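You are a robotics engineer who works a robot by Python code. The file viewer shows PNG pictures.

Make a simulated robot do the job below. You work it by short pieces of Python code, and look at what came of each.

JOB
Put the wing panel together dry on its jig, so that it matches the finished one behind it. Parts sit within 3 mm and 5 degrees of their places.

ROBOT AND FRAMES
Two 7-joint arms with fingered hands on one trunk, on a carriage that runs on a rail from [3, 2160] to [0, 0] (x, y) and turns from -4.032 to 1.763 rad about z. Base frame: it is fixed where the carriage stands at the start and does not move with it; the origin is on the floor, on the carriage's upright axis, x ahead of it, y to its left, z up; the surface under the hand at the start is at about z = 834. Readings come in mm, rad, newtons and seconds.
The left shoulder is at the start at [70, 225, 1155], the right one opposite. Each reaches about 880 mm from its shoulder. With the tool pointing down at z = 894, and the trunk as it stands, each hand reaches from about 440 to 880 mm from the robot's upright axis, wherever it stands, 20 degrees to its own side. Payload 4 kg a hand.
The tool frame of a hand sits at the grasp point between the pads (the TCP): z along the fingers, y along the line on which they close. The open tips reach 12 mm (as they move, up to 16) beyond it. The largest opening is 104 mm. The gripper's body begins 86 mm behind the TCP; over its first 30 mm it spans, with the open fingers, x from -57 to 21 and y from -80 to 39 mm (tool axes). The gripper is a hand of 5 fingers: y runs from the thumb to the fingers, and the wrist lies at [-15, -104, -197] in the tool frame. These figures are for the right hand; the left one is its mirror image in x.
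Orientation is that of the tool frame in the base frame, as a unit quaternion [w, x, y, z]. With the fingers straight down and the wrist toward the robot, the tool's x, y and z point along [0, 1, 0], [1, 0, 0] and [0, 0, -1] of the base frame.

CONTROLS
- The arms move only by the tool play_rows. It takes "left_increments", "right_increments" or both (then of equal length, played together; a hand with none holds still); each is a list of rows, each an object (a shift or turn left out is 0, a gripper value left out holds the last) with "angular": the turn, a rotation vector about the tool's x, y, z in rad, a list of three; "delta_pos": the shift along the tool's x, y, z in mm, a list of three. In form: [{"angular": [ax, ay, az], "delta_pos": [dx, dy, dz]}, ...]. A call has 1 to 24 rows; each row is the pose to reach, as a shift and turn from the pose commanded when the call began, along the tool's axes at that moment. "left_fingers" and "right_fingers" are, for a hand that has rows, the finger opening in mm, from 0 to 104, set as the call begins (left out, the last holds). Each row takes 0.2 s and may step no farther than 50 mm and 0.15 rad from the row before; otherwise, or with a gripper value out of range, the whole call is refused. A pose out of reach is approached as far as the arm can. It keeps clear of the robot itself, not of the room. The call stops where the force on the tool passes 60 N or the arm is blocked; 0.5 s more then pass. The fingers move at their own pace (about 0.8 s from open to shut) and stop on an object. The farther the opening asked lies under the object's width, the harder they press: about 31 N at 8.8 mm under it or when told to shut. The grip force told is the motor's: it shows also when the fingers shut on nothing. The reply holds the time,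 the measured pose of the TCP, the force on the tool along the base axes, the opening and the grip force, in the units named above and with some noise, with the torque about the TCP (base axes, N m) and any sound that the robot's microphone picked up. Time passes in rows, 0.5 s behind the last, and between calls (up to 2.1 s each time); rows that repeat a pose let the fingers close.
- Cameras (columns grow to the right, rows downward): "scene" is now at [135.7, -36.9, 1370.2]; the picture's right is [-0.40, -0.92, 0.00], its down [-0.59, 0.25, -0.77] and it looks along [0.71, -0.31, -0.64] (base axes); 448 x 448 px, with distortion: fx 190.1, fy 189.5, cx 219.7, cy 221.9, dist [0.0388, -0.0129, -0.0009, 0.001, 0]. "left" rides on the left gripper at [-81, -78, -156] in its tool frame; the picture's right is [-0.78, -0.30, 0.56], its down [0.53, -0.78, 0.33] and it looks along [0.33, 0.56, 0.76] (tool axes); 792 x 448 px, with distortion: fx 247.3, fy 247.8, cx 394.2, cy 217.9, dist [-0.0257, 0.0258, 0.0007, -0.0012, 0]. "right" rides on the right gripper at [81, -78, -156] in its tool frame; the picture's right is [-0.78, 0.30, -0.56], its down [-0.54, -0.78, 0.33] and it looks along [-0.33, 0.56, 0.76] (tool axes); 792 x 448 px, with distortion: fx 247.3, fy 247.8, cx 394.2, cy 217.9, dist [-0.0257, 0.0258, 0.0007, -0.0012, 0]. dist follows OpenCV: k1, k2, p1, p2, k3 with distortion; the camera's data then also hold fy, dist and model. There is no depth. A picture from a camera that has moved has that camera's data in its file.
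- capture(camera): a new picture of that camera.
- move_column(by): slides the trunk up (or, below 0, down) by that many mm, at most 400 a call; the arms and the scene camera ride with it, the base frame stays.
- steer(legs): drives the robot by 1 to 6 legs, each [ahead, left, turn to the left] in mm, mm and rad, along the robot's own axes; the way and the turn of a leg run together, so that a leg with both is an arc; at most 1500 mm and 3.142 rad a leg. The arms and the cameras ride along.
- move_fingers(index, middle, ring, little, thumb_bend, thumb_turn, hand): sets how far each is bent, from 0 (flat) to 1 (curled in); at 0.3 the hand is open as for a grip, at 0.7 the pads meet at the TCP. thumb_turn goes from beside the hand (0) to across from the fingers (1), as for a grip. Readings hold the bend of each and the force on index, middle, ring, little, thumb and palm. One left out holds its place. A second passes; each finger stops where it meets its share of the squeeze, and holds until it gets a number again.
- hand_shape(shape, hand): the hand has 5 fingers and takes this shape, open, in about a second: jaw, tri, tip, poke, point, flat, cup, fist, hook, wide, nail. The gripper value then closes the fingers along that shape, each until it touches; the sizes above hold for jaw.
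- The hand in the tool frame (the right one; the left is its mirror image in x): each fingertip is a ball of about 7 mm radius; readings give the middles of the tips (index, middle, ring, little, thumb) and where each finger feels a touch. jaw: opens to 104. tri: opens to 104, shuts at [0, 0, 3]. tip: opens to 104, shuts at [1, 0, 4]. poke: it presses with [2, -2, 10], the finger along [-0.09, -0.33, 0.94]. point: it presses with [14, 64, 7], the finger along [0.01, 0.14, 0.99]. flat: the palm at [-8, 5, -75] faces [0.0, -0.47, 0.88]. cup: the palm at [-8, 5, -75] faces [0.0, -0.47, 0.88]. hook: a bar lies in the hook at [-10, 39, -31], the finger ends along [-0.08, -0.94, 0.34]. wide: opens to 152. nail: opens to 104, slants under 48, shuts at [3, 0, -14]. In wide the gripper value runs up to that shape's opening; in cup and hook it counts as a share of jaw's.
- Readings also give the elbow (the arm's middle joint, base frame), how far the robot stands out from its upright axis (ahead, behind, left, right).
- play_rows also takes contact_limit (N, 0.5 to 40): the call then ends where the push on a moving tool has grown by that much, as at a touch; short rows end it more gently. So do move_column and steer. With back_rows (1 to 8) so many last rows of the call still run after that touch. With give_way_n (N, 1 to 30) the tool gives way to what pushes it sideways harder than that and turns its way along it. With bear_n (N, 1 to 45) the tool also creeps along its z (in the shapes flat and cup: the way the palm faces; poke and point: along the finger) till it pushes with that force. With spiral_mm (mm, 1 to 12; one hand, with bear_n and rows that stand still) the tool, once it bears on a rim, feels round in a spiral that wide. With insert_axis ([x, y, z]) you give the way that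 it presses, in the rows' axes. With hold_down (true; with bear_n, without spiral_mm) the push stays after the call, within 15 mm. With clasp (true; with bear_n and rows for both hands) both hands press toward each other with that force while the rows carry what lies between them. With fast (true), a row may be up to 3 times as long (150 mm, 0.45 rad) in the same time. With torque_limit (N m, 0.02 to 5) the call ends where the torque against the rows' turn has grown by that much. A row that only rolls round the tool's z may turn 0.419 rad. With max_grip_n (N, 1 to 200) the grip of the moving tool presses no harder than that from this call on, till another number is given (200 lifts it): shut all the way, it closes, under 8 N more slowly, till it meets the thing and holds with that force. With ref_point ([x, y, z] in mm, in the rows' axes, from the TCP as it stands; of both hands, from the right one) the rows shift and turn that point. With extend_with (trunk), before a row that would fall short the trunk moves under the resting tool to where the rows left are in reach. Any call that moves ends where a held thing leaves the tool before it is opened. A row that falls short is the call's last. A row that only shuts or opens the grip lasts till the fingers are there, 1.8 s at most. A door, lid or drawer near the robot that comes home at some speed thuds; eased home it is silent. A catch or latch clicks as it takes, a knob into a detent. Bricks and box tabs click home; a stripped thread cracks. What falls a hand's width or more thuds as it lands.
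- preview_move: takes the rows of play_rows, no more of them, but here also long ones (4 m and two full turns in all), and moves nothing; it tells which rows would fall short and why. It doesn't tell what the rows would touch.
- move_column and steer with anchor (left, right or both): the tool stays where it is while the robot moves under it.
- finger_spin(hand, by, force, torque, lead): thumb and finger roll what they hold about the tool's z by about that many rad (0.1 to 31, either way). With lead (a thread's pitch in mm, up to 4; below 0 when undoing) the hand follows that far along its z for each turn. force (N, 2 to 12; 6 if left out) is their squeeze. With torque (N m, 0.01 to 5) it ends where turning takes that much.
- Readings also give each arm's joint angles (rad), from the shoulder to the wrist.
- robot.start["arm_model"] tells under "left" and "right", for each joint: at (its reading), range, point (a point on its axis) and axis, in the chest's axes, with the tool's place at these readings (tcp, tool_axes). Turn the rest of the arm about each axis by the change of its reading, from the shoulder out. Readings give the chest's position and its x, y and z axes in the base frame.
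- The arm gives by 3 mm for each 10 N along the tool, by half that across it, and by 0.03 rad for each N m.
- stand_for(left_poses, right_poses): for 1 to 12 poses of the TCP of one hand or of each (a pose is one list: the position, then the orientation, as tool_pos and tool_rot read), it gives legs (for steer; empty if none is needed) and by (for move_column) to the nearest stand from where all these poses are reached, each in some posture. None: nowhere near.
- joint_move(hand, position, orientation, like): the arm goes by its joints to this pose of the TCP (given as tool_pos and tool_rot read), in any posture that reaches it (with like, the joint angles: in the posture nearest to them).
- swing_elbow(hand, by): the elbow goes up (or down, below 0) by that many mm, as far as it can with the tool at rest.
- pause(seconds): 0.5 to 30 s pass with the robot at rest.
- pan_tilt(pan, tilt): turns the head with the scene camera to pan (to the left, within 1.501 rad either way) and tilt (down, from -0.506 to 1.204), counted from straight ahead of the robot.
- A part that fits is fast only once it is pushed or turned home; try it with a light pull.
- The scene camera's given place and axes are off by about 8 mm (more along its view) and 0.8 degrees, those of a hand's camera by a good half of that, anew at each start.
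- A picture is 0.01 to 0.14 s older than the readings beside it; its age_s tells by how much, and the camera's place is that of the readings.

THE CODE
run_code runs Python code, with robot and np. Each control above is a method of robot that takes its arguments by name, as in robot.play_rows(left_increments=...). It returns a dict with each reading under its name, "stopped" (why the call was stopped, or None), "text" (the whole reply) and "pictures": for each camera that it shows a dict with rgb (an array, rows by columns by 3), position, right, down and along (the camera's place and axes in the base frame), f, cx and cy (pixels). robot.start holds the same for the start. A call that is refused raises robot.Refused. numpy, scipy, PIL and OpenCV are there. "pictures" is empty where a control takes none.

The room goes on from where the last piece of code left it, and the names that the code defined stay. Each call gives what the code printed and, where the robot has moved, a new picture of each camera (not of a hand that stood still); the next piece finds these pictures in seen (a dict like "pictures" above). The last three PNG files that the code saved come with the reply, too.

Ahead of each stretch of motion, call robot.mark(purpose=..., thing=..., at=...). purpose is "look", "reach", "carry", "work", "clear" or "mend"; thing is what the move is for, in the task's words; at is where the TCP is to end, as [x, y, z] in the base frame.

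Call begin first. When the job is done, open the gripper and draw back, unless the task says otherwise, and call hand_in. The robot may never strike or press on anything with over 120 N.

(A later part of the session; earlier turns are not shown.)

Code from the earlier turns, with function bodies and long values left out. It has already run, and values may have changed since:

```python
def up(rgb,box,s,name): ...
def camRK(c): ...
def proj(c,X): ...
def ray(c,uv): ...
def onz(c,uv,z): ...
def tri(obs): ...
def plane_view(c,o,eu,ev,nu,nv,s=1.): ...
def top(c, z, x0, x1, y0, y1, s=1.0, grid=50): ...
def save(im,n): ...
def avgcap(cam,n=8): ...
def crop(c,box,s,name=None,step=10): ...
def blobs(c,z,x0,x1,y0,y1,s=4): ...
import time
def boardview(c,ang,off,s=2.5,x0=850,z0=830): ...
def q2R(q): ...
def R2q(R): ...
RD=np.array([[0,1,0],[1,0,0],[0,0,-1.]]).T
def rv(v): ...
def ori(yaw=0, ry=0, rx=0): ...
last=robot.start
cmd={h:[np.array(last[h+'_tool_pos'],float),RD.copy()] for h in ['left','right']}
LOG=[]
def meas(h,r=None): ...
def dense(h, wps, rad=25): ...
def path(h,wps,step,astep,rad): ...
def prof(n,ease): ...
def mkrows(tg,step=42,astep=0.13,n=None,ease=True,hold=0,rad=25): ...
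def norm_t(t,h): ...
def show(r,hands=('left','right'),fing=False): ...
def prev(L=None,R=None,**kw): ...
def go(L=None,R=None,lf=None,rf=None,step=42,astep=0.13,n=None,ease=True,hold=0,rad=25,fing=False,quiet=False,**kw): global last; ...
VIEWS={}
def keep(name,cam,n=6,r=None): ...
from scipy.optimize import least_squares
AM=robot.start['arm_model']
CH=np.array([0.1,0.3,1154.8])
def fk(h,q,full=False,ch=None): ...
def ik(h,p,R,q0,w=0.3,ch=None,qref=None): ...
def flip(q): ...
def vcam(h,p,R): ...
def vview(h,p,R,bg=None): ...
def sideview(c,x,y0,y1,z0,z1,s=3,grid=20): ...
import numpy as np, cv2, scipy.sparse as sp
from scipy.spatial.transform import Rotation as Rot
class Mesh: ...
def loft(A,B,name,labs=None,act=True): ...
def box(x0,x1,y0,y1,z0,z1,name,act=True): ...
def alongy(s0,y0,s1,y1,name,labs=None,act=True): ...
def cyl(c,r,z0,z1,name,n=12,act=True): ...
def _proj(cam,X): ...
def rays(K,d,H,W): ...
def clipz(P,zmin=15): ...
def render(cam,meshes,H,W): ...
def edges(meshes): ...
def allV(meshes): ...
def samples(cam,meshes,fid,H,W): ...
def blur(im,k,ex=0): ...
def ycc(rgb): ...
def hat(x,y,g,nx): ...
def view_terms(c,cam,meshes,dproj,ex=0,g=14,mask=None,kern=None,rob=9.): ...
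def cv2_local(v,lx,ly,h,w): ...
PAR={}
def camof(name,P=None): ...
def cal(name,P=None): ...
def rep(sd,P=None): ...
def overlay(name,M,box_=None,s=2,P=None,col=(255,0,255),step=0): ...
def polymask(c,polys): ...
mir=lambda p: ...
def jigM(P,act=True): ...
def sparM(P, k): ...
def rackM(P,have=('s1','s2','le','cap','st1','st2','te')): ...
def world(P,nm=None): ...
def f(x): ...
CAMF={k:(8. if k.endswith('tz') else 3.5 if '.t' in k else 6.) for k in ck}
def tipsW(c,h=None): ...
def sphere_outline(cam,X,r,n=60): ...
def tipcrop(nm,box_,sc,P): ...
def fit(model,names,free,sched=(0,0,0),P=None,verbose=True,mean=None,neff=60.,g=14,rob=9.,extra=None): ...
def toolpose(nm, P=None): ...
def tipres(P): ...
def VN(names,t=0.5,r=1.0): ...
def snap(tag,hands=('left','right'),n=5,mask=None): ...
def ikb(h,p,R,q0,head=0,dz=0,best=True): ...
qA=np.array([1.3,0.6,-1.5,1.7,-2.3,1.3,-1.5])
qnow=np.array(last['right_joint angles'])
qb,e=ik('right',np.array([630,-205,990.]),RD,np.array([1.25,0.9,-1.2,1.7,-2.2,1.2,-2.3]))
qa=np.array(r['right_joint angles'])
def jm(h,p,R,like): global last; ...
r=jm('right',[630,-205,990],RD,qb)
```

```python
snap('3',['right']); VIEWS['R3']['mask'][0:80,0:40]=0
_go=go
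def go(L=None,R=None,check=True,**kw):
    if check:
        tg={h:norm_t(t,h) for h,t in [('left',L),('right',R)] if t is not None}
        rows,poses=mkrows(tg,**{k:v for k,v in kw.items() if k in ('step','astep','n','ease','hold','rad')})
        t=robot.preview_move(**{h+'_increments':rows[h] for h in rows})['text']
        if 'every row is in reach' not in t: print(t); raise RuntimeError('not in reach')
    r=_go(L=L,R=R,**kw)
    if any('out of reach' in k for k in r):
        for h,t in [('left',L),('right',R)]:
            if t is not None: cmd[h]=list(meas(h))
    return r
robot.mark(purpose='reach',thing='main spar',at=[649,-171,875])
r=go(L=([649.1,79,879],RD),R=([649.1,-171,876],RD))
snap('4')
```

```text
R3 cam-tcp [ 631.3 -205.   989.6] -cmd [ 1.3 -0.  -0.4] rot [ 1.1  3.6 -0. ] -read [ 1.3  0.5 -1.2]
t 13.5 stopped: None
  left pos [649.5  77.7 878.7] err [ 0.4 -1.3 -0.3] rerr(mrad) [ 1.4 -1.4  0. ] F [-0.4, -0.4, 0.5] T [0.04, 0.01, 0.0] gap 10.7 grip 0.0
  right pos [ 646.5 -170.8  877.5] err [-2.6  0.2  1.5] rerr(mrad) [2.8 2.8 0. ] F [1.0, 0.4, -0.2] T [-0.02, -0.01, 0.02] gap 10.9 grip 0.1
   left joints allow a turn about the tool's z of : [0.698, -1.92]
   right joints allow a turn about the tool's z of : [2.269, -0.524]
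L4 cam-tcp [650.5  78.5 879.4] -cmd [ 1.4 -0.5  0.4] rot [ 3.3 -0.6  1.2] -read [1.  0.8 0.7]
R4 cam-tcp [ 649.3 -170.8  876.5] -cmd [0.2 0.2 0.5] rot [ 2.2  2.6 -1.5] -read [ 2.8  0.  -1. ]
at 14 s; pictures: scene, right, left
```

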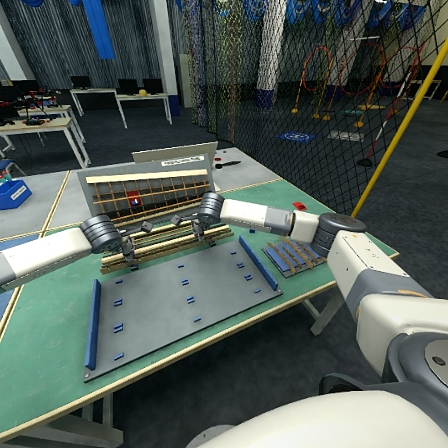

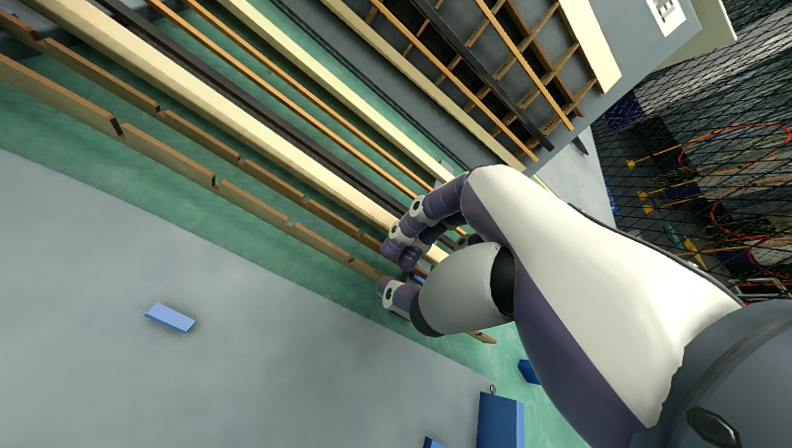

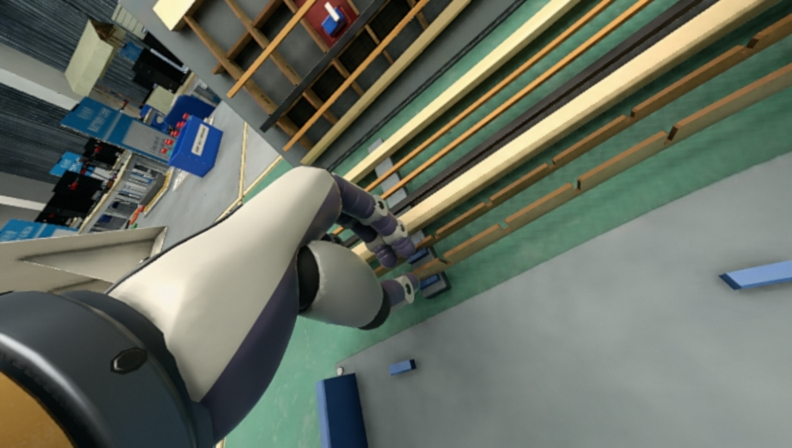

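```python
PAR.update(sb1=9.,sb2=8.,sh=5.5,sc=1.5,scz=2.,ote=-2.5,ole=-0.6,wc=0.,pyL=272.,teLr=0.,lexr=693.,lext=693.,lefr=.5,left=.6)
def jigM(P,act=True):
    M=[];zp=P['zp'];jy=P['jy']
    M.append(box(P['px0'],P['px1'],jy-P['pyR'],jy+P['pyL'],P['zt'],zp,'pl'))
    for s in (1,-1):
        sec=[(P['wi'],0),(P['wi']+P['wc'],P['wh']),(P['wi']+P['ww'],P['wh']),(P['wi']+P['ww'],0)]
        M.append(loft([(P['wx0'],jy+s*a,zp+b) for a,b in sec],[(P['wx1'],jy+s*a,zp+b) for a,b in sec],'w%d'%s))
    def blk(x,slope,st,side,w,nm,gap,h,c,cz):
        o=gap/2; sec=[(side*o,0),(side*o,h-cz),(side*(o+c),h),(side*(o+w),h),(side*(o+w),0)]
        m=alongy(sec,-P['bl']/2,sec,P['bl']/2,nm+str(side))
        return m.tf(rv([0,0,-np.arctan(slope*1e-3)])).tf(None,[x+slope*1e-3*st,jy+st,zp])
    for st in (-P['st'],0,P['st']):
        for side in (1,-1):
            M.append(blk(P['xm'],0,st,side,P['bw'],'b',P['bg'],P['bh'],P['bc'],P['bcz'])); M.append(blk(P['xr'],P['sr'],st,side,P['bw'],'b',P['bg'],P['bh'],P['bc'],P['bcz']))
        M.append(blk(P['xle'],P['sle'],st+P['ole'],-1,P['sw'],'s',0,P['sh'],P['sc'],P['scz'])); M.append(blk(P['xte'],P['ste'],st+P['ote'],1,P['sw'],'s',0,P['sh'],P['sc'],P['scz']))
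    R=rv([0,0,P['jyaw']*1e-3]); M=[m.tf(R,None,(480,-72,0)) for m in M]
    for m in M: m.act=act
    return M
def sparM(P,k):
    L=P['sL'];hr,ht=P['h%dr'%k],P['h%dt'%k]; hh=lambda y:(hr+ht)/2+(hr-ht)/2*y/L
    pts=[(-L,0),(-L,ht)];labs=['e','t']; sb=P['sb%d'%k]
    for i in range(10):
        y=(i-4.5)*P['pit'];w=P['slw']/2;c=P['slc'];cz=P['slcz']
        pts+=[(y-w-c,hh(y-w)),(y-w,hh(y-w)-cz),(y-w,sb),(y+w,sb),(y+w,hh(y+w)-cz),(y+w+c,hh(y+w))];labs+=['c1','s1','sb','s2','c2','t']
    pts+=[(L,hr),(L,0)];labs+=['e2','b']
    return loft([(-P['ts']/2,y,z) for y,z in pts],[(P['ts']/2,y,z) for y,z in pts],'sp%d'%k,labs)
PAR.update(slc=0.8,slcz=1.5,slw=3.8,bg=3.6,lex0=693,lex1=706,lehr=20.5,leht=12,lemr=4.,lemt=1.,lezr=17.,lezt=10.,len0=8.5,teL=249.)
def leM(P):
    sec=lambda h,m,z:[(P['lex0'],0),(P['lex0'],P['len0']),(P['lex0']+m,z),(P['lex1'],h),(P['lex1'],0)]
    return alongy(sec(P['leht'],P['lemt'],P['lezt']),-P['sL'],sec(P['lehr'],P['lemr'],P['lezr']),P['sL'],'le')
def teM(P):
    sec=lambda h:[(P['tex0'],0),(P['tex0'],h),(P['tex1'],P['teh1']),(P['tex1'],0)]
    return alongy(sec(P['teht']),-P['teL'],sec(P['tehr']),P['teL'],'te')
def rackM(P,have=('s1','s2','le','cap','st1','st2','te')):
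    M=[];zr=P['zr']
    for s in (1,-1):
        y=P['ry']+s*P['rs']; M.append(box(P['rx0'],P['rx1'],y-P['rw']/2,y+P['rw']/2,P['zt'],zr,'rail'))
        for x in (P['xs1'],P['xs2']):
            for sd in (1,-1):
                a,b=sorted([x+sd*P['bg']/2,x+sd*(P['bg']/2+P['hw'])]); M.append(box(a,b,y-P['hl']/2,y+P['hl']/2,zr,zr+P['hh'],'hold'))
    L=P['sL']
    if 's1' in have: M.append(sparM(P,1).tf(None,[P['xs1'],P['sy1'],zr]))
    if 's2' in have: M.append(sparM(P,2).tf(None,[P['xs2'],P['sy2'],zr]))
    for k in ('st1','st2'):
        if k in have: M.append(box(P['x'+k]-P['stw']/2,P['x'+k]+P['stw']/2,P['yst']-L,P['yst']+L,zr,zr+P['sth'],'str'))
    if 'cap' in have: M.append(box(P['xcap']-P['capw']/2,P['xcap']+P['capw']/2,P['yst']-L,P['yst']+L,zr,zr+P['caph'],'cap'))
    if 'te' in have: M.append(teM(P).tf(None,[0,P['yte'],zr]))
    if 'le' in have: M.append(leM(P).tf(None,[0,P['yle'],zr]))
    R=rv([0,0,P['ryaw']*1e-3]); return [m.tf(R,None,(720,-72,0)) for m in M]
PAR['yte']=-71
VS=['R0','L0','R1','L1','R2','L2','R3','R4','L4']
F=dict(CAMF); F.update(VN(VS,0.3,0.7))
F.update({k:20. for k in 'zt zp jy st xm xr xle xte px0 px1 wi pyR pyL wx0 wx1 zr xs1 xs2 xst1 xst2 xcap lex0 lex1 tex0 tex1 rx0 rx1 ry rs sL sy1 sy2 yst yle yte teL'.split()})
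F.update({k:2. for k in 'wh ww wc bl bh bw sw sh ote ole rw hw hh hl h1r h1t h2r h2t sb1 sb2 stw sth capw caph lehr leht tehr teht teh1 len0 lemr lemt lezr lezt sr sle ste jyaw ryaw'.split()})
F.update(pit=1.,bg=.5,bc=.5,bcz=.5,sc=.5,scz=.5,ts=.7,slw=.5,slc=.3,slcz=.3)
t0=time.time()
sd=fit(world,VS,F,sched=(1,0.5,0,0),extra=tipres,neff=200)
rep(sd);print(time.time()-t0,tipres(PAR).round(1))
```

```text
1 [('R0', 38730, 5.1), ('L0', 42586, 4.7), ('R1', 63418, 4.6), ('L1', 67083, 4.9), ('R2', 73069, 5.6), ('L2', 72591, 5.7), ('R3', 69711, 5.2), ('R4', 71546, 7.4), ('L4', 72276, 4.3)] max step sh 2.11
0.5 [('R0', 36123, 6.3), ('L0', 39599, 5.5), ('R1', 58274, 5.5), ('L1', 63404, 5.3), ('R2', 66886, 5.3), ('L2', 66254, 4.7), ('R3', 64276, 5.6), ('R4', 65064, 5.6), ('L4', 65994, 4.5)] max step sle 1.14
0 [('R0', 32218, 7.1), ('L0', 34571, 5.9), ('R1', 49059, 6.1), ('L1', 53518, 5.6), ('R2', 54337, 5.6), ('L2', 54125, 4.7), ('R3', 53359, 6.2), ('R4', 52244, 5.3), ('L4', 53725, 4.6)] max step pyL 2.17
0 [('R0', 32134, 7.2), ('L0', 34517, 5.9), ('R1', 49028, 6.0), ('L1', 53501, 5.6), ('R2', 54312, 5.4), ('L2', 54181, 4.7), ('R3', 53389, 6.1), ('R4', 52284, 5.0), ('L4', 53754, 4.6)] max step pyL 3.91
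r.tx -2.23(0.31), r.ty -0.27(0.29), r.tz 16.15(0.48), r.rx -2.83(0.82), r.ry 2.00(0.65), r.rz -5.11(0.67), l.tx -1.59(0.34), l.ty 0.29(0.30), l.tz 11.89(0.47), l.rx 1.68(0.79), l.ry 2.74(0.79), l.rz -2.02(0.76), R0.tx -0.10(0.25), R0.ty -0.13(0.25), R0.tz -0.14(0.26), R0.rx 0.20(0.47), R0.ry -0.08(0.49), R0.rz -0.39(0.40), L0.tx -0.10(0.25), L0.ty -0.06(0.25), L0.tz 0.07(0.23), L0.rx 0.24(0.52), L0.ry 0.02(0.53), L0.rz -0.80(0.47), R1.tx 1.05(0.20), R1.ty -0.21(0.20), R1.tz -0.68(0.21), R1.rx -0.13(0.47), R1.ry 0.44(0.48), R1.rz -0.34(0.42), L1.tx -0.35(0.21), L1.ty -0.09(0.22), L1.tz 0.11(0.22), L1.rx -0.87(0.50), L1.ry -0.06(0.53), L1.rz 0.52(0.48), R2.tx -0.25(0.16), R2.ty 0.33(0.18), R2.tz 0.54(0.17), R2.rx 0.60(0.43), R2.ry -0.32(0.44), R2.rz 0.36(0.39), L2.tx -0.23(0.18), L2.ty 0.80(0.20), L2.tz -0.11(0.19), L2.rx 0.72(0.51), L2.ry -0.11(0.50), L2.rz 0.40(0.46), R3.tx -0.15(0.18), R3.ty 0.04(0.19), R3.tz 0.13(0.17), R3.rx -0.06(0.45), R3.ry -1.05(0.47), R3.rz -0.31(0.38), R4.tx -0.44(0.17), R4.ty -0.13(0.18), R4.tz 0.34(0.18), R4.rx -0.44(0.44), R4.ry 1.28(0.44), R4.rz 0.41(0.40), L4.tx 0.57(0.19), L4.ty -0.57(0.20), L4.tz -0.26(0.19), L4.rx -0.38(0.51), L4.ry 0.27(0.50), L4.rz -0.33(0.47), zt 819.63(0.53), zp 832.04(0.50), jy -70.72(0.34), st 200.23(0.21), xm 440.62(0.39), xr 506.84(0.36), xle 381.97(0.43), xte 572.42(0.37), px0 351.20(0.38), px1 619.83(0.37), wi 250.21(0.26), pyR 273.03(1.43), pyL 264.75(3.92), wx0 365.64(0.77), wx1 605.89(0.37), zr 832.58(0.50), xs1 649.90(0.37), xs2 674.90(0.38), xst1 752.32(0.42), xst2 776.38(0.44), xcap 728.08(0.41), lex0 693.93(0.39), lex1 706.38(0.43), tex0 801.05(0.46), tex1 826.55(0.50), rx0 635.97(0.38), rx1 839.23(0.55), ry -70.93(0.30), rs 149.42(0.16), sL 248.79(0.31), sy1 -71.02(0.30), sy2 -70.92(0.30), yst -70.56(0.53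), yle -71.04(0.46), yte -70.13(0.74), teL 250.97(0.70), wh 36.79(0.27), ww 8.96(0.34), wc 0.35(0.24), bl 19.98(0.12), bh 8.37(0.32), bw 6.88(0.11), sw 7.70(0.13), sh 7.60(0.25), ote -2.39(0.10), ole -0.19(0.34), rw 22.87(0.12), hw 4.97(0.11), hh 6.10(0.25), hl 20.17(0.32), h1r 27.15(0.22), h1t 14.63(0.25), h2r 13.95(0.14), h2t 13.66(0.16), sb1 7.37(0.31), sb2 7.48(0.19), stw 5.00(0.04), sth 4.06(0.06), capw 7.78(0.09), caph 5.34(0.10), lehr 20.82(0.28), leht 12.37(0.27), tehr 9.40(0.09), teht 6.01(0.09), teh1 0.59(0.15), len0 8.93(0.10), lemr 5.43(0.50), lemt -0.52(0.57), lezr 16.09(0.77), lezt 9.00(0.88), sr 57.60(0.78), sle -40.83(1.55), ste 92.99(0.56), jyaw -1.25(0.83), ryaw -1.19(0.84), pit 49.99(0.06), bg 4.06(0.14), bc 1.00(0.10), bcz 2.70(0.40), sc 1.80(0.12), scz 2.39(0.46), ts 3.04(0.04), slw 4.03(0.11), slc 0.92(0.11), slcz 1.26(0.14)
160.7278881072998 [-0.2 -1.6  0.1 -1.4  0.9  1.3  1.2 -0.6 -0.4 -0.5 -1.3  1.   0.1 -0.6 -0.3 -0.5  0.8  0.1 -0.1 -0.6]
at 14 s; pictures: none, as the robot has not moved
```

```python
OFF={}
def setoff(nm):
    h=VIEWS[nm]['cam']; p,R=toolpose(nm); cp,cR=VIEWS[nm]['cmd']; OFF[h]=(p-cp,R@cR.T)
def T(h,p,R=None):
    # command that brings the true TCP to p
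    R=RD if R is None else R
    return (np.asarray(p,float)-OFF[h][0],R)
setoff('L4');setoff('R4');print(OFF['left'][0],OFF['right'][0])
robot.mark(purpose='reach',thing='main spar',at=[650,-171,849.5])
r=go(L=T('left',[650.7,79,854]),R=T('right',[650.2,-171,849.7]),step=7,contact_limit=4)
if not r['stopped']:
    r=go(L=(cmd['left'][0],None),R=(cmd['right'][0],None),lf=0,rf=0,n=2,max_grip_n=10,fing=True)
snap('5')
save(np.hstack([crop(VIEWS['L5'],(350,200,470,330),6),crop(VIEWS['R5'],(320,200,440,330),6)]),'a.png')
```

```text
[ 1.959 -1.138  0.112] [-0.438  0.07   0.791]
t 15.4 stopped: None
  left pos [648.9  80.  853.2] err [ 0.2 -0.1 -0.7] rerr(mrad) [ 1.4 -4.2  0. ] F [0.1, -0.2, 0.2] T [-0.04, -0.03, 0.0] gap 10.7 grip 0.1
  right pos [ 649.2 -170.1  851.4] err [-1.4  1.   2.5] rerr(mrad) [ 1.4 -1.4  1.4] F [-0.9, 0.6, 1.8] T [-0.02, -0.08, -0.01] gap 11.7 grip 0.1
   right_touch : [None, [-8.1, 22.8, 3.6], None, None, None]
   left joints allow a turn about the tool's z of : [0.698, -1.92]
   right joints allow a turn about the tool's z of : [2.269, -0.524]
t 17.1 stopped: None
  left pos [649.1  80.  853.5] err [ 0.4 -0.1 -0.4] rerr(mrad) [ 1.4 -4.2 -2.8] F [0.5, -0.6, -0.1] T [-0.01, 0.01, -0.02] gap 0.0 grip 9.8
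    ff [3.8, 6.0, 0.0, 0.1, 9.3, 0.1] tips [[-7.3, 6.5, 3.0], [8.5, 6.0, 4.6], [24.9, -7.0, -63.5], [36.2, -6.7, -67.1], [-0.3, -7.6, 2.8]]
  right pos [ 650.1 -171.2  849.1] err [-0.5 -0.1  0.2] rerr(mrad) [-0.   2.8  1.4] F [-1.5, 0.2, 1.5] T [-0.02, -0.01, 0.0] gap 1.1 grip 10.2
    ff [3.9, 6.3, 0.1, 0.1, 9.1, 0.0] tips [[8.8, 6.2, 3.9], [-9.2, 5.7, 3.3], [-23.7, -7.0, -64.1], [-36.0, -7.2, -67.8], [-0.4, -7.2, 1.9]]
   left_mean force : [0.09, -0.41, 0.11]
   left_touch : [[-7.7, 1.8, 3.0], [9.1, 2.0, 3.8], None, None, [-0.4, 0.0, 3.0]]
   right_mean force : [-0.33, 0.1, 2.15]
   right_touch : [[9.5, 0.2, 3.6], [-9.2, 1.3, 3.2], None, None, [-0.1, -2.1, 3.2]]
   left joints allow a turn about the tool's z of : [0.698, -1.92]
   right joints allow a turn about the tool's z of : [2.269, -0.524]
L5 cam-tcp [649.3  79.5 853.8] -cmd [ 0.6 -0.7 -0.1] rot [ 2.7 -1.2 -0.5] -read [ 0.2 -0.5  0.3]
R5 cam-tcp [ 650.6 -169.2  849.3] -cmd [-0.1  1.9  0.4] rot [3.  1.5 0.2] -read [0.5 2.  0.2]
at 17 s; pictures: scene, right, left, a.png
```

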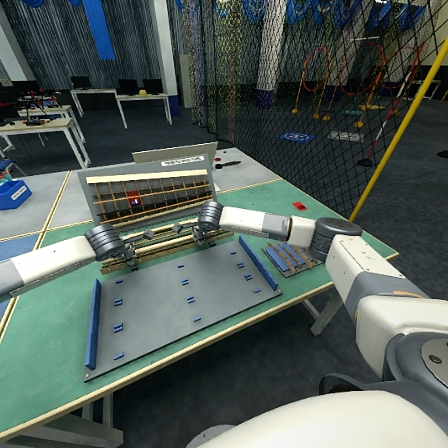

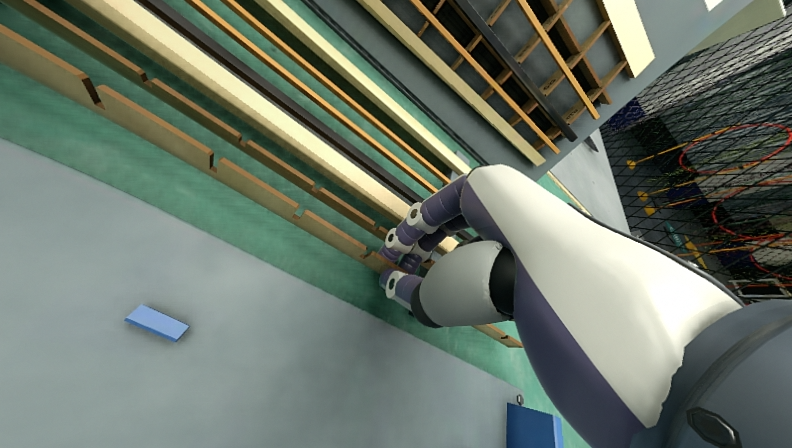

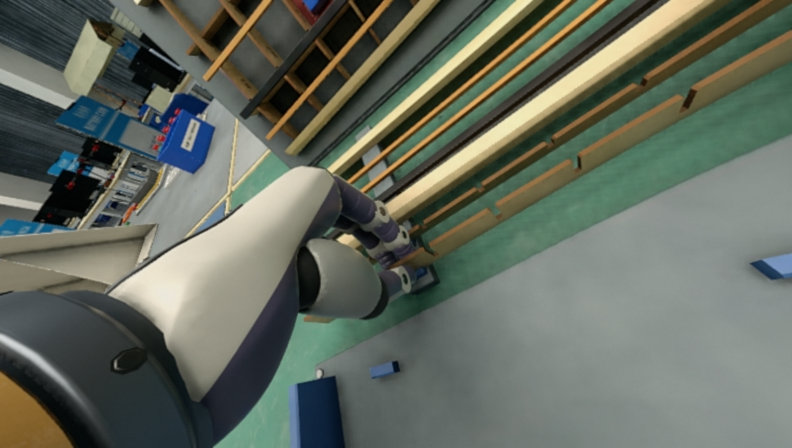

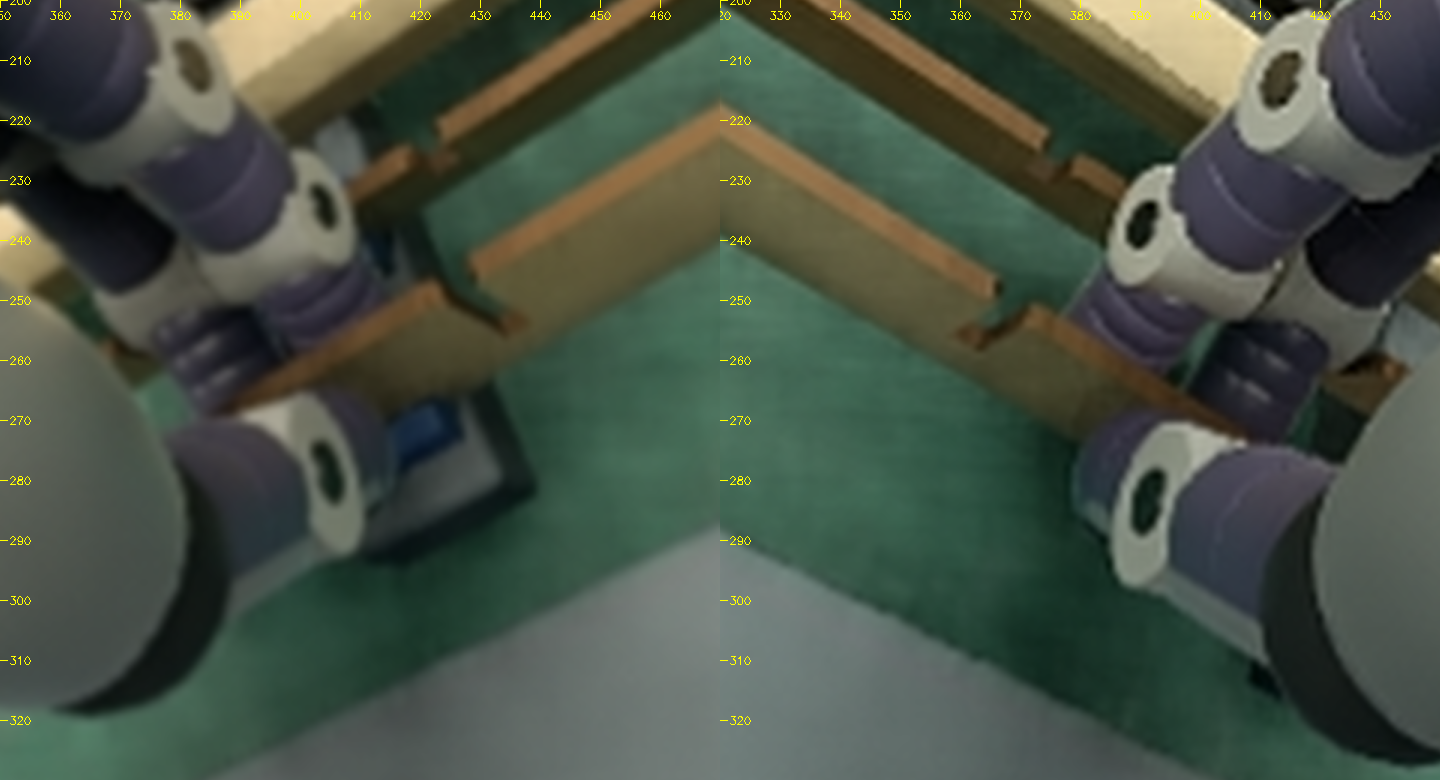

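```python
GL,GR=cmd['left'][0].copy(),cmd['right'][0].copy()
robot.mark(purpose='carry',thing='main spar',at=(GR+[-209.3,0,41]).tolist())
wp=lambda G:[(G+[0,0,14],None),(G+[-4,0,46],None),(G+[-209.3,0,41],None)]
r=go(L=wp(GL),R=wp(GR),step=30,rad=18)
snap('6')
```

```text
t 19.8 stopped: None
  left pos [439.7  81.8 895.5] err [0.3 1.7 0.6] rerr(mrad) [ 1.4 -4.2 -2.8] F [0.4, -1.5, -0.9] T [0.01, -0.01, -0.02] gap 0.0 grip 9.9
  right pos [ 438.9 -170.7  890.7] err [-2.4  0.4  0.8] rerr(mrad) [-0.   2.8 -0. ] F [0.5, 2.4, -0.1] T [-0.01, 0.03, 0.0] gap 0.9 grip 10.0
   left_touch : [[-7.5, 1.7, 3.1], [9.0, 2.4, 4.1], None, None, [0.1, -0.8, 2.9]]
   right_touch : [[8.9, 1.3, 2.3], [-9.2, 1.3, 3.8], None, None, [0.5, -2.6, 2.7]]
   left joints allow a turn about the tool's z of : [1.047, -4.887]
   right joints allow a turn about the tool's z of : [5.061, -0.873]
L6 cam-tcp [440.2  79.9 896.2] -cmd [ 0.8 -0.2  1.3] rot [ 0.8 -2.7  0.1] -read [ 0.5 -1.9  0.7]
R6 cam-tcp [ 439.9 -169.9  889.5] -cmd [-1.4  1.1 -0.4] rot [ 3.   2.5 -0. ] -read [ 1.   0.8 -1.2]
at 20 s; pictures: scene, right, left
```

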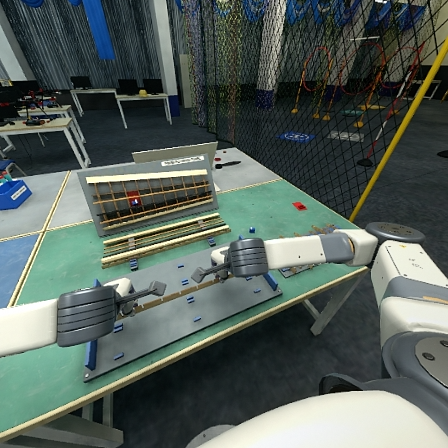

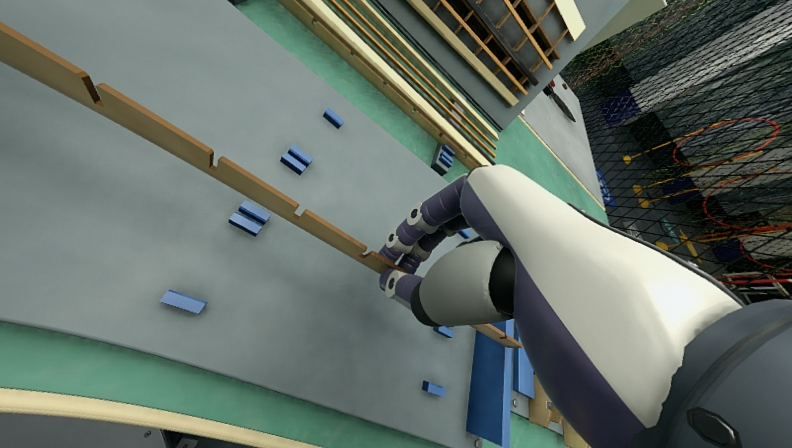

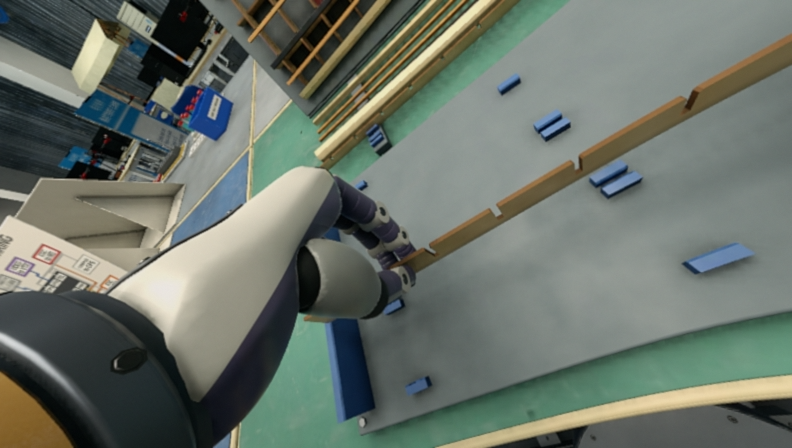

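```python
HR_shut=[(374,250),(382,230),(406,201),(438,185),(468,168),(490,162),(522,164),(602,221),(742,296),(792,294),(792,448),(575,448),(536,387),(512,338),(508,324),(470,332),(428,332),(407,315),(382,300),(374,280),(380,265)]
for nm in ['R5','R6','L5','L6']: VIEWS[nm]['mask']=polymask(VIEWS[nm],[HR_shut if nm[0]=='R' else mir(HR_shut)])
def posed(m,P,k):
    R=rv([0,0,P[k+'_a']*1e-3])@rv([P[k+'_p']*1e-3,0,0])@rv([0,P[k+'_w']*1e-3,0])
    ms=m if isinstance(m,list) else [m]
    return [q.tf(R).tf(None,[P[k+'_x'],P[k+'_y'],P[k+'_z']]) for q in ms]
def setpose(k,x,y,z,a=0,p=0,w=0): PAR.update({k+'_x':x,k+'_y':y,k+'_z':z,k+'_a':a,k+'_p':p,k+'_w':w})
def PF(k,t=4.,a=15.,p=15.,w=80.): return {k+'_x':t,k+'_y':t,k+'_z':t,k+'_a':a,k+'_p':p,k+'_w':w}
HAVE=['s2','le','cap','st1','st2','te']
setpose('S1',440.6,-71,873.6)
def w1(P,nm=None): return jigM(P)+rackM(P,HAVE)+posed(sparM(P,1),P,'S1')
F=PF('S1');F.update(VN(['L6','R6'],0.8,1.5)); F.update({k:0.5 for k in 'xm xr xle xte jy wi wh wx0 px0 zp bh bg bc bw sh sw ole jyaw'.split()})
sd=fit(w1,['L6','R6'],F,sched=(1,0.5,0,0),neff=200); rep(sd)
M=w1(PAR)
save(np.vstack([np.hstack([overlay('L6',M,(290,270,440,400),5),overlay('R6',M,(400,290,550,420),5)]),np.hstack([overlay('L6',M,(520,100,670,210),5),overlay('R6',M,(190,140,340,250),5)])]),'a.png')
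```

```text
1 [('L6', 44644, 5.0), ('R6', 44561, 7.5)] max step S1_w 49.28
0.5 [('L6', 40384, 4.6), ('R6', 40378, 6.8)] max step S1_w 7.81
0 [('L6', 33929, 4.9), ('R6', 34088, 6.5)] max step S1_w 3.12
0 [('L6', 33932, 4.9), ('R6', 34072, 6.1)] max step S1_p 1.32
S1_x 439.52(0.17), S1_y -70.61(0.20), S1_z 873.70(0.21), S1_a -2.67(0.93), S1_p 2.85(1.69), S1_w 53.80(3.06), L6.tx 0.66(0.18), L6.ty -0.79(0.28), L6.tz -0.79(0.22), L6.rx 2.20(0.61), L6.ry 0.50(0.49), L6.rz -0.45(0.58), R6.tx 0.49(0.17), R6.ty -0.38(0.26), R6.tz 0.46(0.20), R6.rx -0.71(0.40), R6.ry -1.70(0.46), R6.rz -0.98(0.53), xm 440.61(0.17), xr 507.06(0.19), xle 381.67(0.19), xte 573.14(0.23), jy -70.71(0.19), wi 250.26(0.25), wh 36.85(0.17), wx0 365.64(0.19), px0 351.52(0.18), zp 832.30(0.18), bh 8.10(0.21), bg 4.05(0.19), bc 0.83(0.13), bw 6.98(0.14), sh 7.83(0.27), sw 7.40(0.16), ole -0.67(0.12), jyaw -1.45(0.40)
at 20 s; pictures: a.png
```

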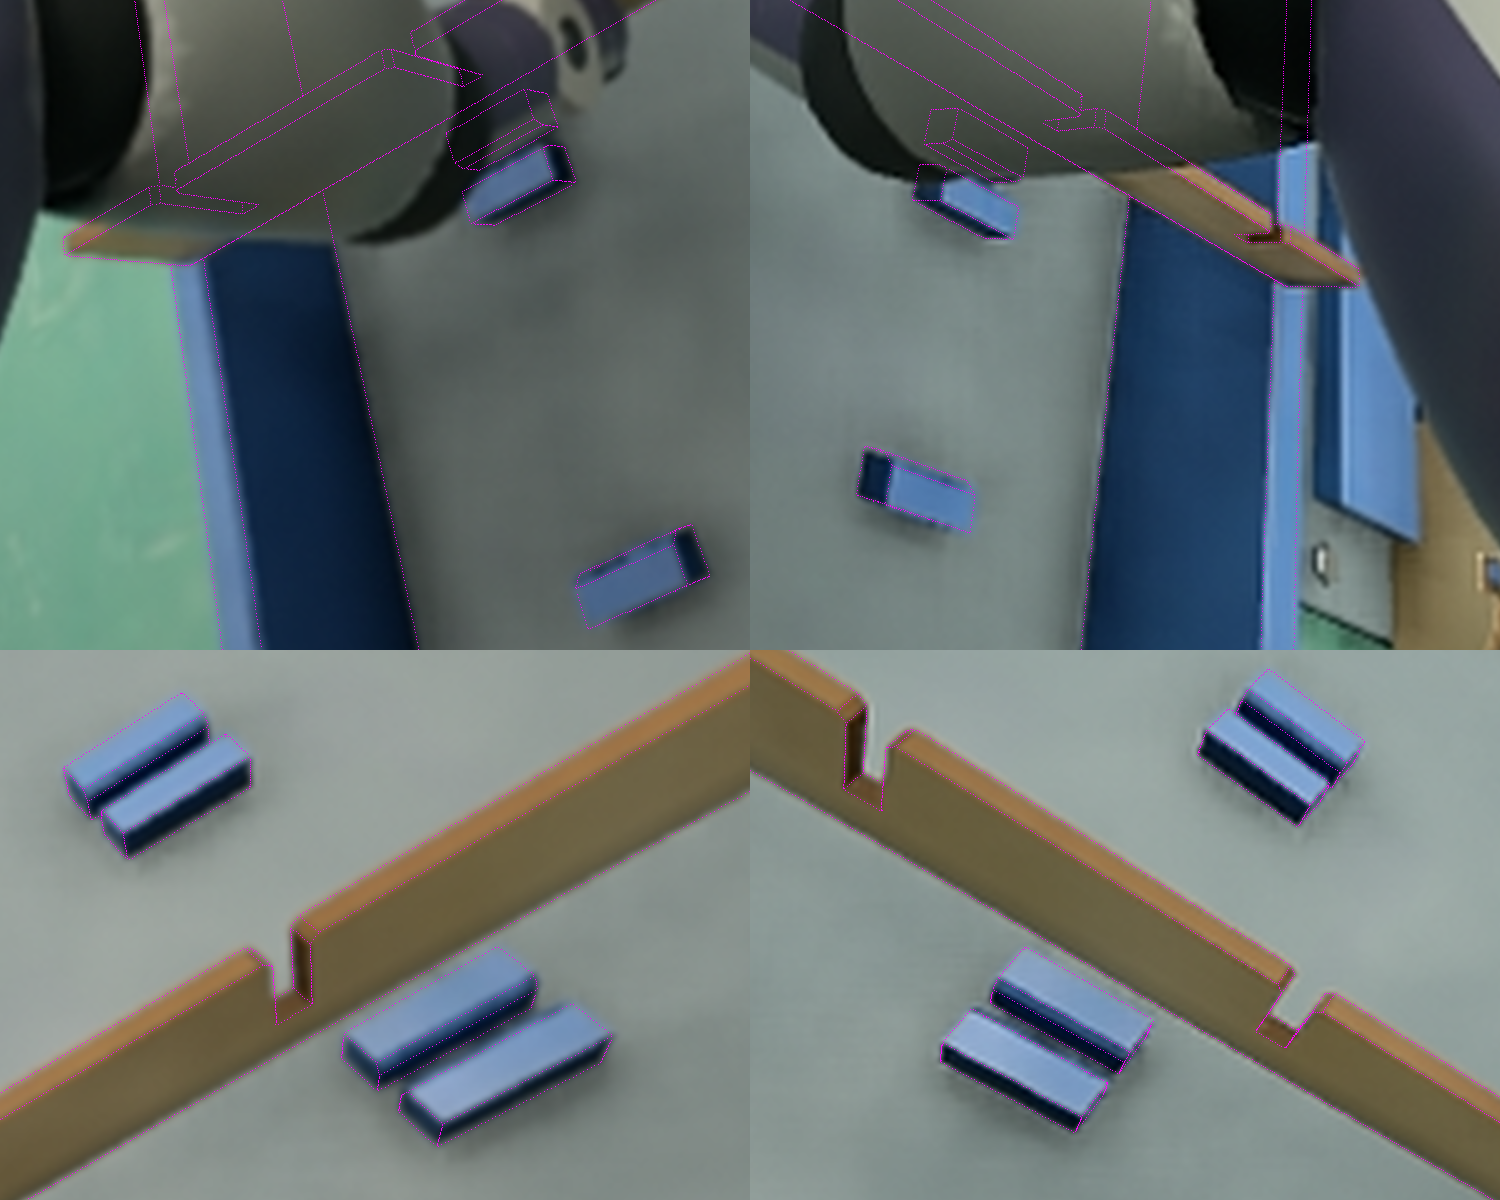

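```python
cL,cR=cmd['left'][0].copy(),cmd['right'][0].copy()
robot.mark(purpose='carry',thing='main spar',at=(cR+[1.2,0,-41.6]).tolist())
r=go(L=[(cL+[0.9,-0.1,-12],None),(cL+[0.9,-0.1,-42.3],None)],R=[(cR+[1.2,-0.1,-12],None),(cR+[1.2,-0.1,-41.6],None)],step=5,contact_limit=3,hold=1)
print(meas('left')[0]-cL,meas('right')[0]-cR)
snap('7')
setpose('S1',440.6,-70.7,832.5,-1.5,0,30)
F=PF('S1');F.update(VN(['L7','R7'],0.8,1.5))
sd=fit(w1,['L7','R7'],F,sched=(1,0.5,0),neff=200); rep(sd)
```

```text
t 22.2 stopped: stopped in row 10 (right hand): the force on the tool changed by as much as was asked; the commanded pose now lies on the row's line, as far along as the tool got
  left pos [440.3  80.6 861.4] err [0. 0. 0.] rerr(mrad) [ 1.4 -4.2 -2.8] F [0.0, -2.1, 0.1] T [0.02, 0.03, -0.02] gap 0.0 grip 10.4
  right pos [ 442.1 -171.2  857.4] err [0. 0. 0.] rerr(mrad) [-0.   2.8 -0. ] F [-0.6, 1.1, 0.4] T [0.0, 0.01, 0.0] gap 0.8 grip 10.0
   left_touch : [[-8.2, 1.2, 2.5], [8.7, 1.8, 3.6], None, None, [-0.4, -0.7, 3.0]]
   right_touch : [[7.9, 1.3, 2.8], [-9.9, 1.3, 2.1], None, None, [-0.7, -2.1, 3.2]]
   left joints allow a turn about the tool's z of : [1.222, -4.887]
   right joints allow a turn about the tool's z of : [5.061, -0.873]
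   stopped in row 10 (right hand) : the force on the tool changed by as much as was asked; the commanded pose now lies on the row's line, as far along as the tool got
[  0.859   0.462 -33.488] [  0.762  -0.13  -32.509]
L7 cam-tcp [441.3  79.9 861.4] -cmd [ 1.  -0.7  0. ] rot [ 1.7 -1.4 -0.6] -read [ 1.  -0.7  0. ]
R7 cam-tcp [ 443.3 -170.6  856.4] -cmd [ 1.2  0.6 -1. ] rot [2.8 2.7 0.1] -read [ 1.2  0.6 -1. ]
1 [('L7', 43229, 5.0), ('R7', 41196, 6.0)] max step S1_w 10.53
0.5 [('L7', 38724, 5.3), ('R7', 37012, 6.4)] max step S1_w 18.88
0 [('L7', 32350, 5.4), ('R7', 31097, 7.2)] max step S1_w 21.21
S1_x 440.01(0.28), S1_y -71.27(0.15), S1_z 834.28(0.31), S1_a 1.85(2.41), S1_p 4.98(5.11), S1_w 80.62(15.86), L7.tx 0.10(0.07), L7.ty -1.35(0.15), L7.tz 0.51(0.10), L7.rx 1.51(0.58), L7.ry 0.47(0.31), L7.rz 0.39(0.41), R7.tx -0.52(0.06), R7.ty -0.18(0.11), R7.tz -0.01(0.09), R7.rx -0.72(0.37), R7.ry 0.61(0.24), R7.rz -0.88(0.43)
at 22 s; pictures: scene, right, left
```

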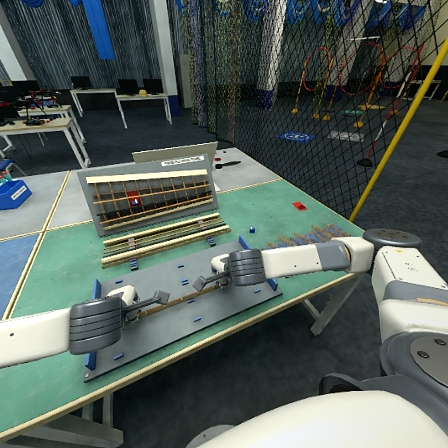

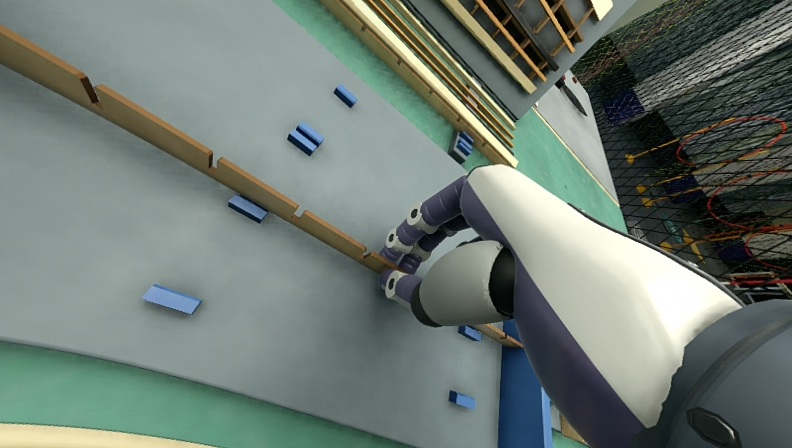

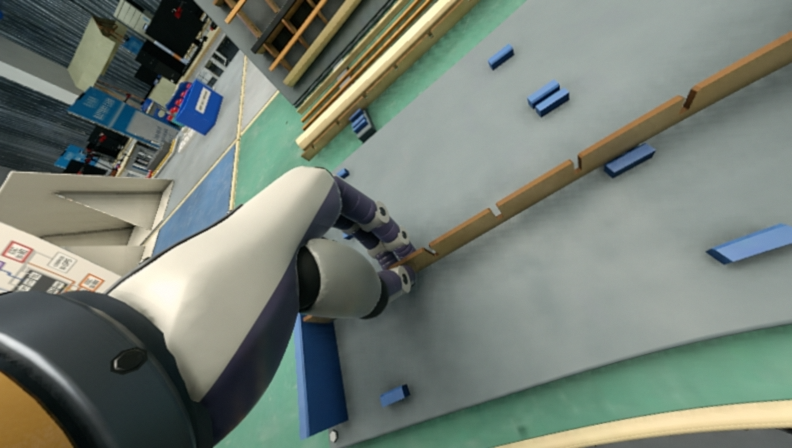

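```python
setpose('S1',440.8,-70.7,840.3,-1.5,0,50)
sd=fit(w1,['L7','R7'],F,sched=(1,0.5,0,0),neff=200); rep(sd)
M=w1(PAR)
save(np.vstack([np.hstack([overlay('L7',M,(290,280,415,380),6),overlay('R7',M,(420,290,545,390),6)]),np.hstack([overlay('L7',M,(560,110,685,200),6),overlay('R7',M,(190,150,315,240),6)])]),'a.png')
for nm in ['L5','L6','L7','R5','R6','R7']: print(nm,toolpose(nm)[0].round(1))
```

```text
1 [('L7', 43624, 4.0), ('R7', 41519, 4.5)] max step S1_w 24.11
0.5 [('L7', 39107, 4.9), ('R7', 37295, 5.6)] max step S1_w 6.54
0 [('L7', 32614, 5.3), ('R7', 31200, 6.6)] max step S1_w 3.6
0 [('L7', 32610, 5.3), ('R7', 31214, 6.6)] max step S1_w 0.44
S1_x 440.53(0.08), S1_y -71.18(0.07), S1_z 840.12(0.14), S1_a 0.86(0.94), S1_p 2.82(1.80), S1_w 64.41(3.56), L7.tx 0.13(0.07), L7.ty -1.32(0.15), L7.tz 0.57(0.10), L7.rx 1.43(0.57), L7.ry 0.62(0.30), L7.rz 0.29(0.41), R7.tx -0.64(0.05), R7.ty -0.25(0.10), R7.tz 0.04(0.09), R7.rx -0.46(0.36), R7.ry 0.58(0.23), R7.rz -0.48(0.42)
L5 [649.3  79.5 853.8]
L6 [440.8  79.4 895.5]
L7 [441.3  78.8 862.1]
R5 [ 650.6 -169.2  849.3]
R6 [ 440.6 -170.5  890.1]
R7 [ 442.5 -170.9  856.4]
at 22 s; pictures: a.png
```

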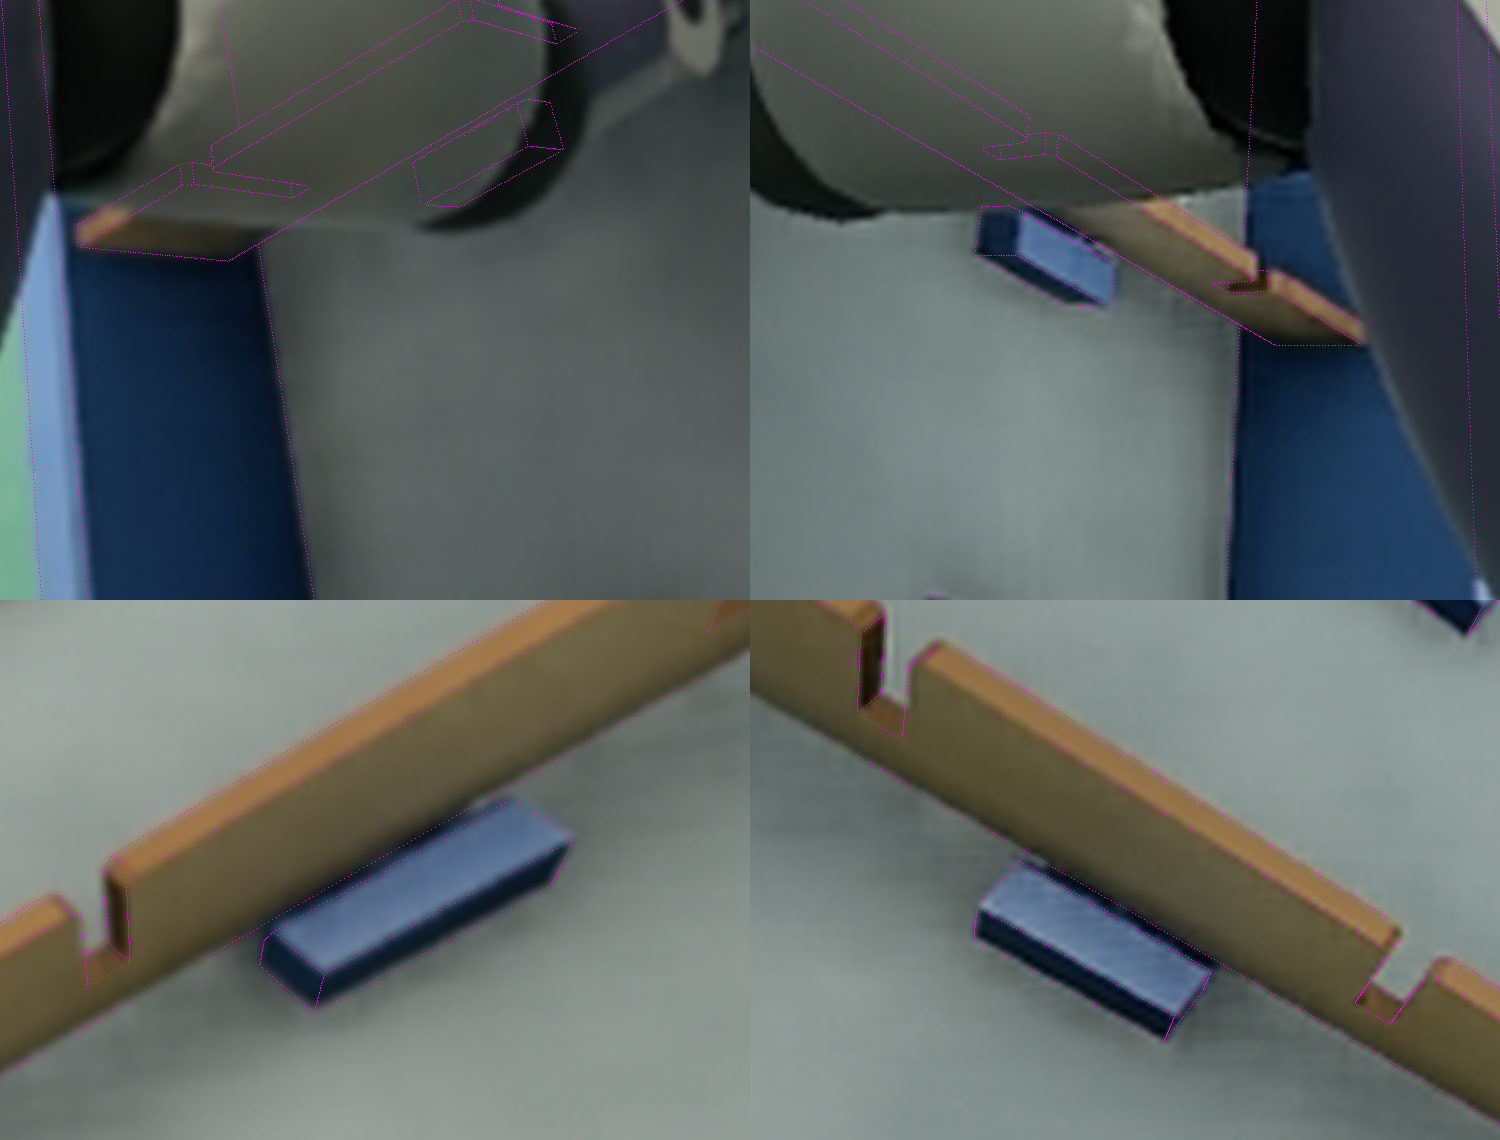

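```python
def _go(L=None,R=None,lf=None,rf=None,step=42,astep=0.13,n=None,ease=True,hold=0,rad=25,fing=False,quiet=False,**kw):
    global last
    tg={h:norm_t(t,h) for h,t in [('left',L),('right',R)] if t is not None}
    rows,poses=mkrows(tg,step,astep,n,ease,hold,rad)
    a={h+'_increments':rows[h] for h in rows}
    if lf is not None: a['left_fingers']=lf
    if rf is not None: a['right_fingers']=rf
    r=robot.play_rows(**a,**kw); last=r; LOG.append((a,kw,{k:v for k,v in r.items() if k!='pictures'}))
    for h in tg:
        if r['stopped']:
            p,Rm=meas(h,r); pts,rot=dense(h,tg[h],rad); i=np.linalg.norm(pts-p,axis=1).argmin(); cmd[h]=[pts[i].copy(),rot[i].copy()]
        elif 'bear_n' in kw or 'give_way_n' in kw: cmd[h]=[meas(h,r)[0],poses[h][-1][1].copy()]
        else: cmd[h]=[poses[h][-1][0].copy(),poses[h][-1][1].copy()]
    if not quiet: show(r,list(tg),fing)
    return r
def show(r,hands=('left','right'),fing=False):
    print('t',r.get('clock'),'stopped:',(r.get('stopped') or '')[:75] or None)
    for h in hands:
        p,R=meas(h,r)
        print(' ',h,p,'err',(p-cmd[h][0]).round(1),'F',r.get(h+'_mean force',r[h+'_ft_force']),'T',r[h+'_torque'],'gap',r[h+'_finger_gap'],'grip',r[h+'_grip_force'])
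        if fing: print('    ff',r[h+'_finger forces'],'tips',[r[h+'_fingertips'][i] for i in (0,1,4)])
    for k in r:
        if k not in robot.start and k!='pictures' and 'joints allow' not in k and 'mean force' not in k and not k.startswith('stopped'): print('  ',k,':',r[k])
def rel(h,d): return (cmd[h][0]+np.asarray(d,float),None)
r=go(L=[rel('left',[0.5,0.4,-2]),rel('left',[0.5,0.4,-8.8])],R=[rel('right',[-0.5,0.4,-2]),rel('right',[-0.5,0.4,-8.1])],step=3,contact_limit=6,hold=2)
snap('8')
setpose('S1',440.6,-70.7,832.5,-1.5,0,50)
F=PF('S1');F.update(VN(['L8','R8'],0.8,1.5))
sd=fit(w1,['L8','R8'],F,sched=(1,0.5,0),neff=200); rep(sd)
```

```text
t 23.4 stopped: None
  left [441.2  79.9 855.7] err [ 0.4 -1.1  3.1] F [0.38, -0.27, 1.79] T [-0.03, -0.02, 0.02] gap 0.0 grip 10.2
  right [ 441.9 -170.7  850.8] err [0.3 0.1 1.5] F [-1.61, 1.0, -0.05] T [0.04, 0.02, -0.02] gap 0.9 grip 10.4
   left_touch : [[-7.8, 1.9, 3.0], [9.5, 2.0, 3.8], None, None, [0.0, -0.9, 2.8]]
   right_touch : [[7.3, 0.3, 2.4], [-9.5, 0.1, 2.9], None, None, [-0.6, -3.7, 2.8]]
L8 cam-tcp [441.6  79.7 853.2] -cmd [ 0.8 -1.3  0.6] rot [ 0.5 -2.7 -0.2] -read [ 0.4 -0.2 -2.5]
R8 cam-tcp [ 441.7 -169.5  851.6] -cmd [0.1 1.3 2.3] rot [ 3.   2.6 -0.5] -read [-0.2  1.2  0.8]
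1 [('L8', 42979, 5.6), ('R8', 40708, 5.7)] max step S1_w 46.68
0.5 [('L8', 38594, 5.4), ('R8', 36631, 6.4)] max step S1_w 5.74
0 [('L8', 32139, 5.6), ('R8', 30665, 7.2)] max step S1_w 8.7
S1_x 440.26(0.11), S1_y -70.70(0.10), S1_z 833.34(0.19), S1_a -1.07(1.22), S1_p -6.88(2.41), S1_w 82.23(4.61), L8.tx -0.10(0.06), L8.ty -0.63(0.15), L8.tz 1.08(0.09), L8.rx 2.79(0.59), L8.ry 0.69(0.30), L8.rz 0.37(0.40), R8.tx 0.56(0.05), R8.ty -0.66(0.12), R8.tz -0.99(0.09), R8.rx -0.33(0.37), R8.ry -0.22(0.24), R8.rz 0.66(0.44)
at 23 s; pictures: scene, right, left
```

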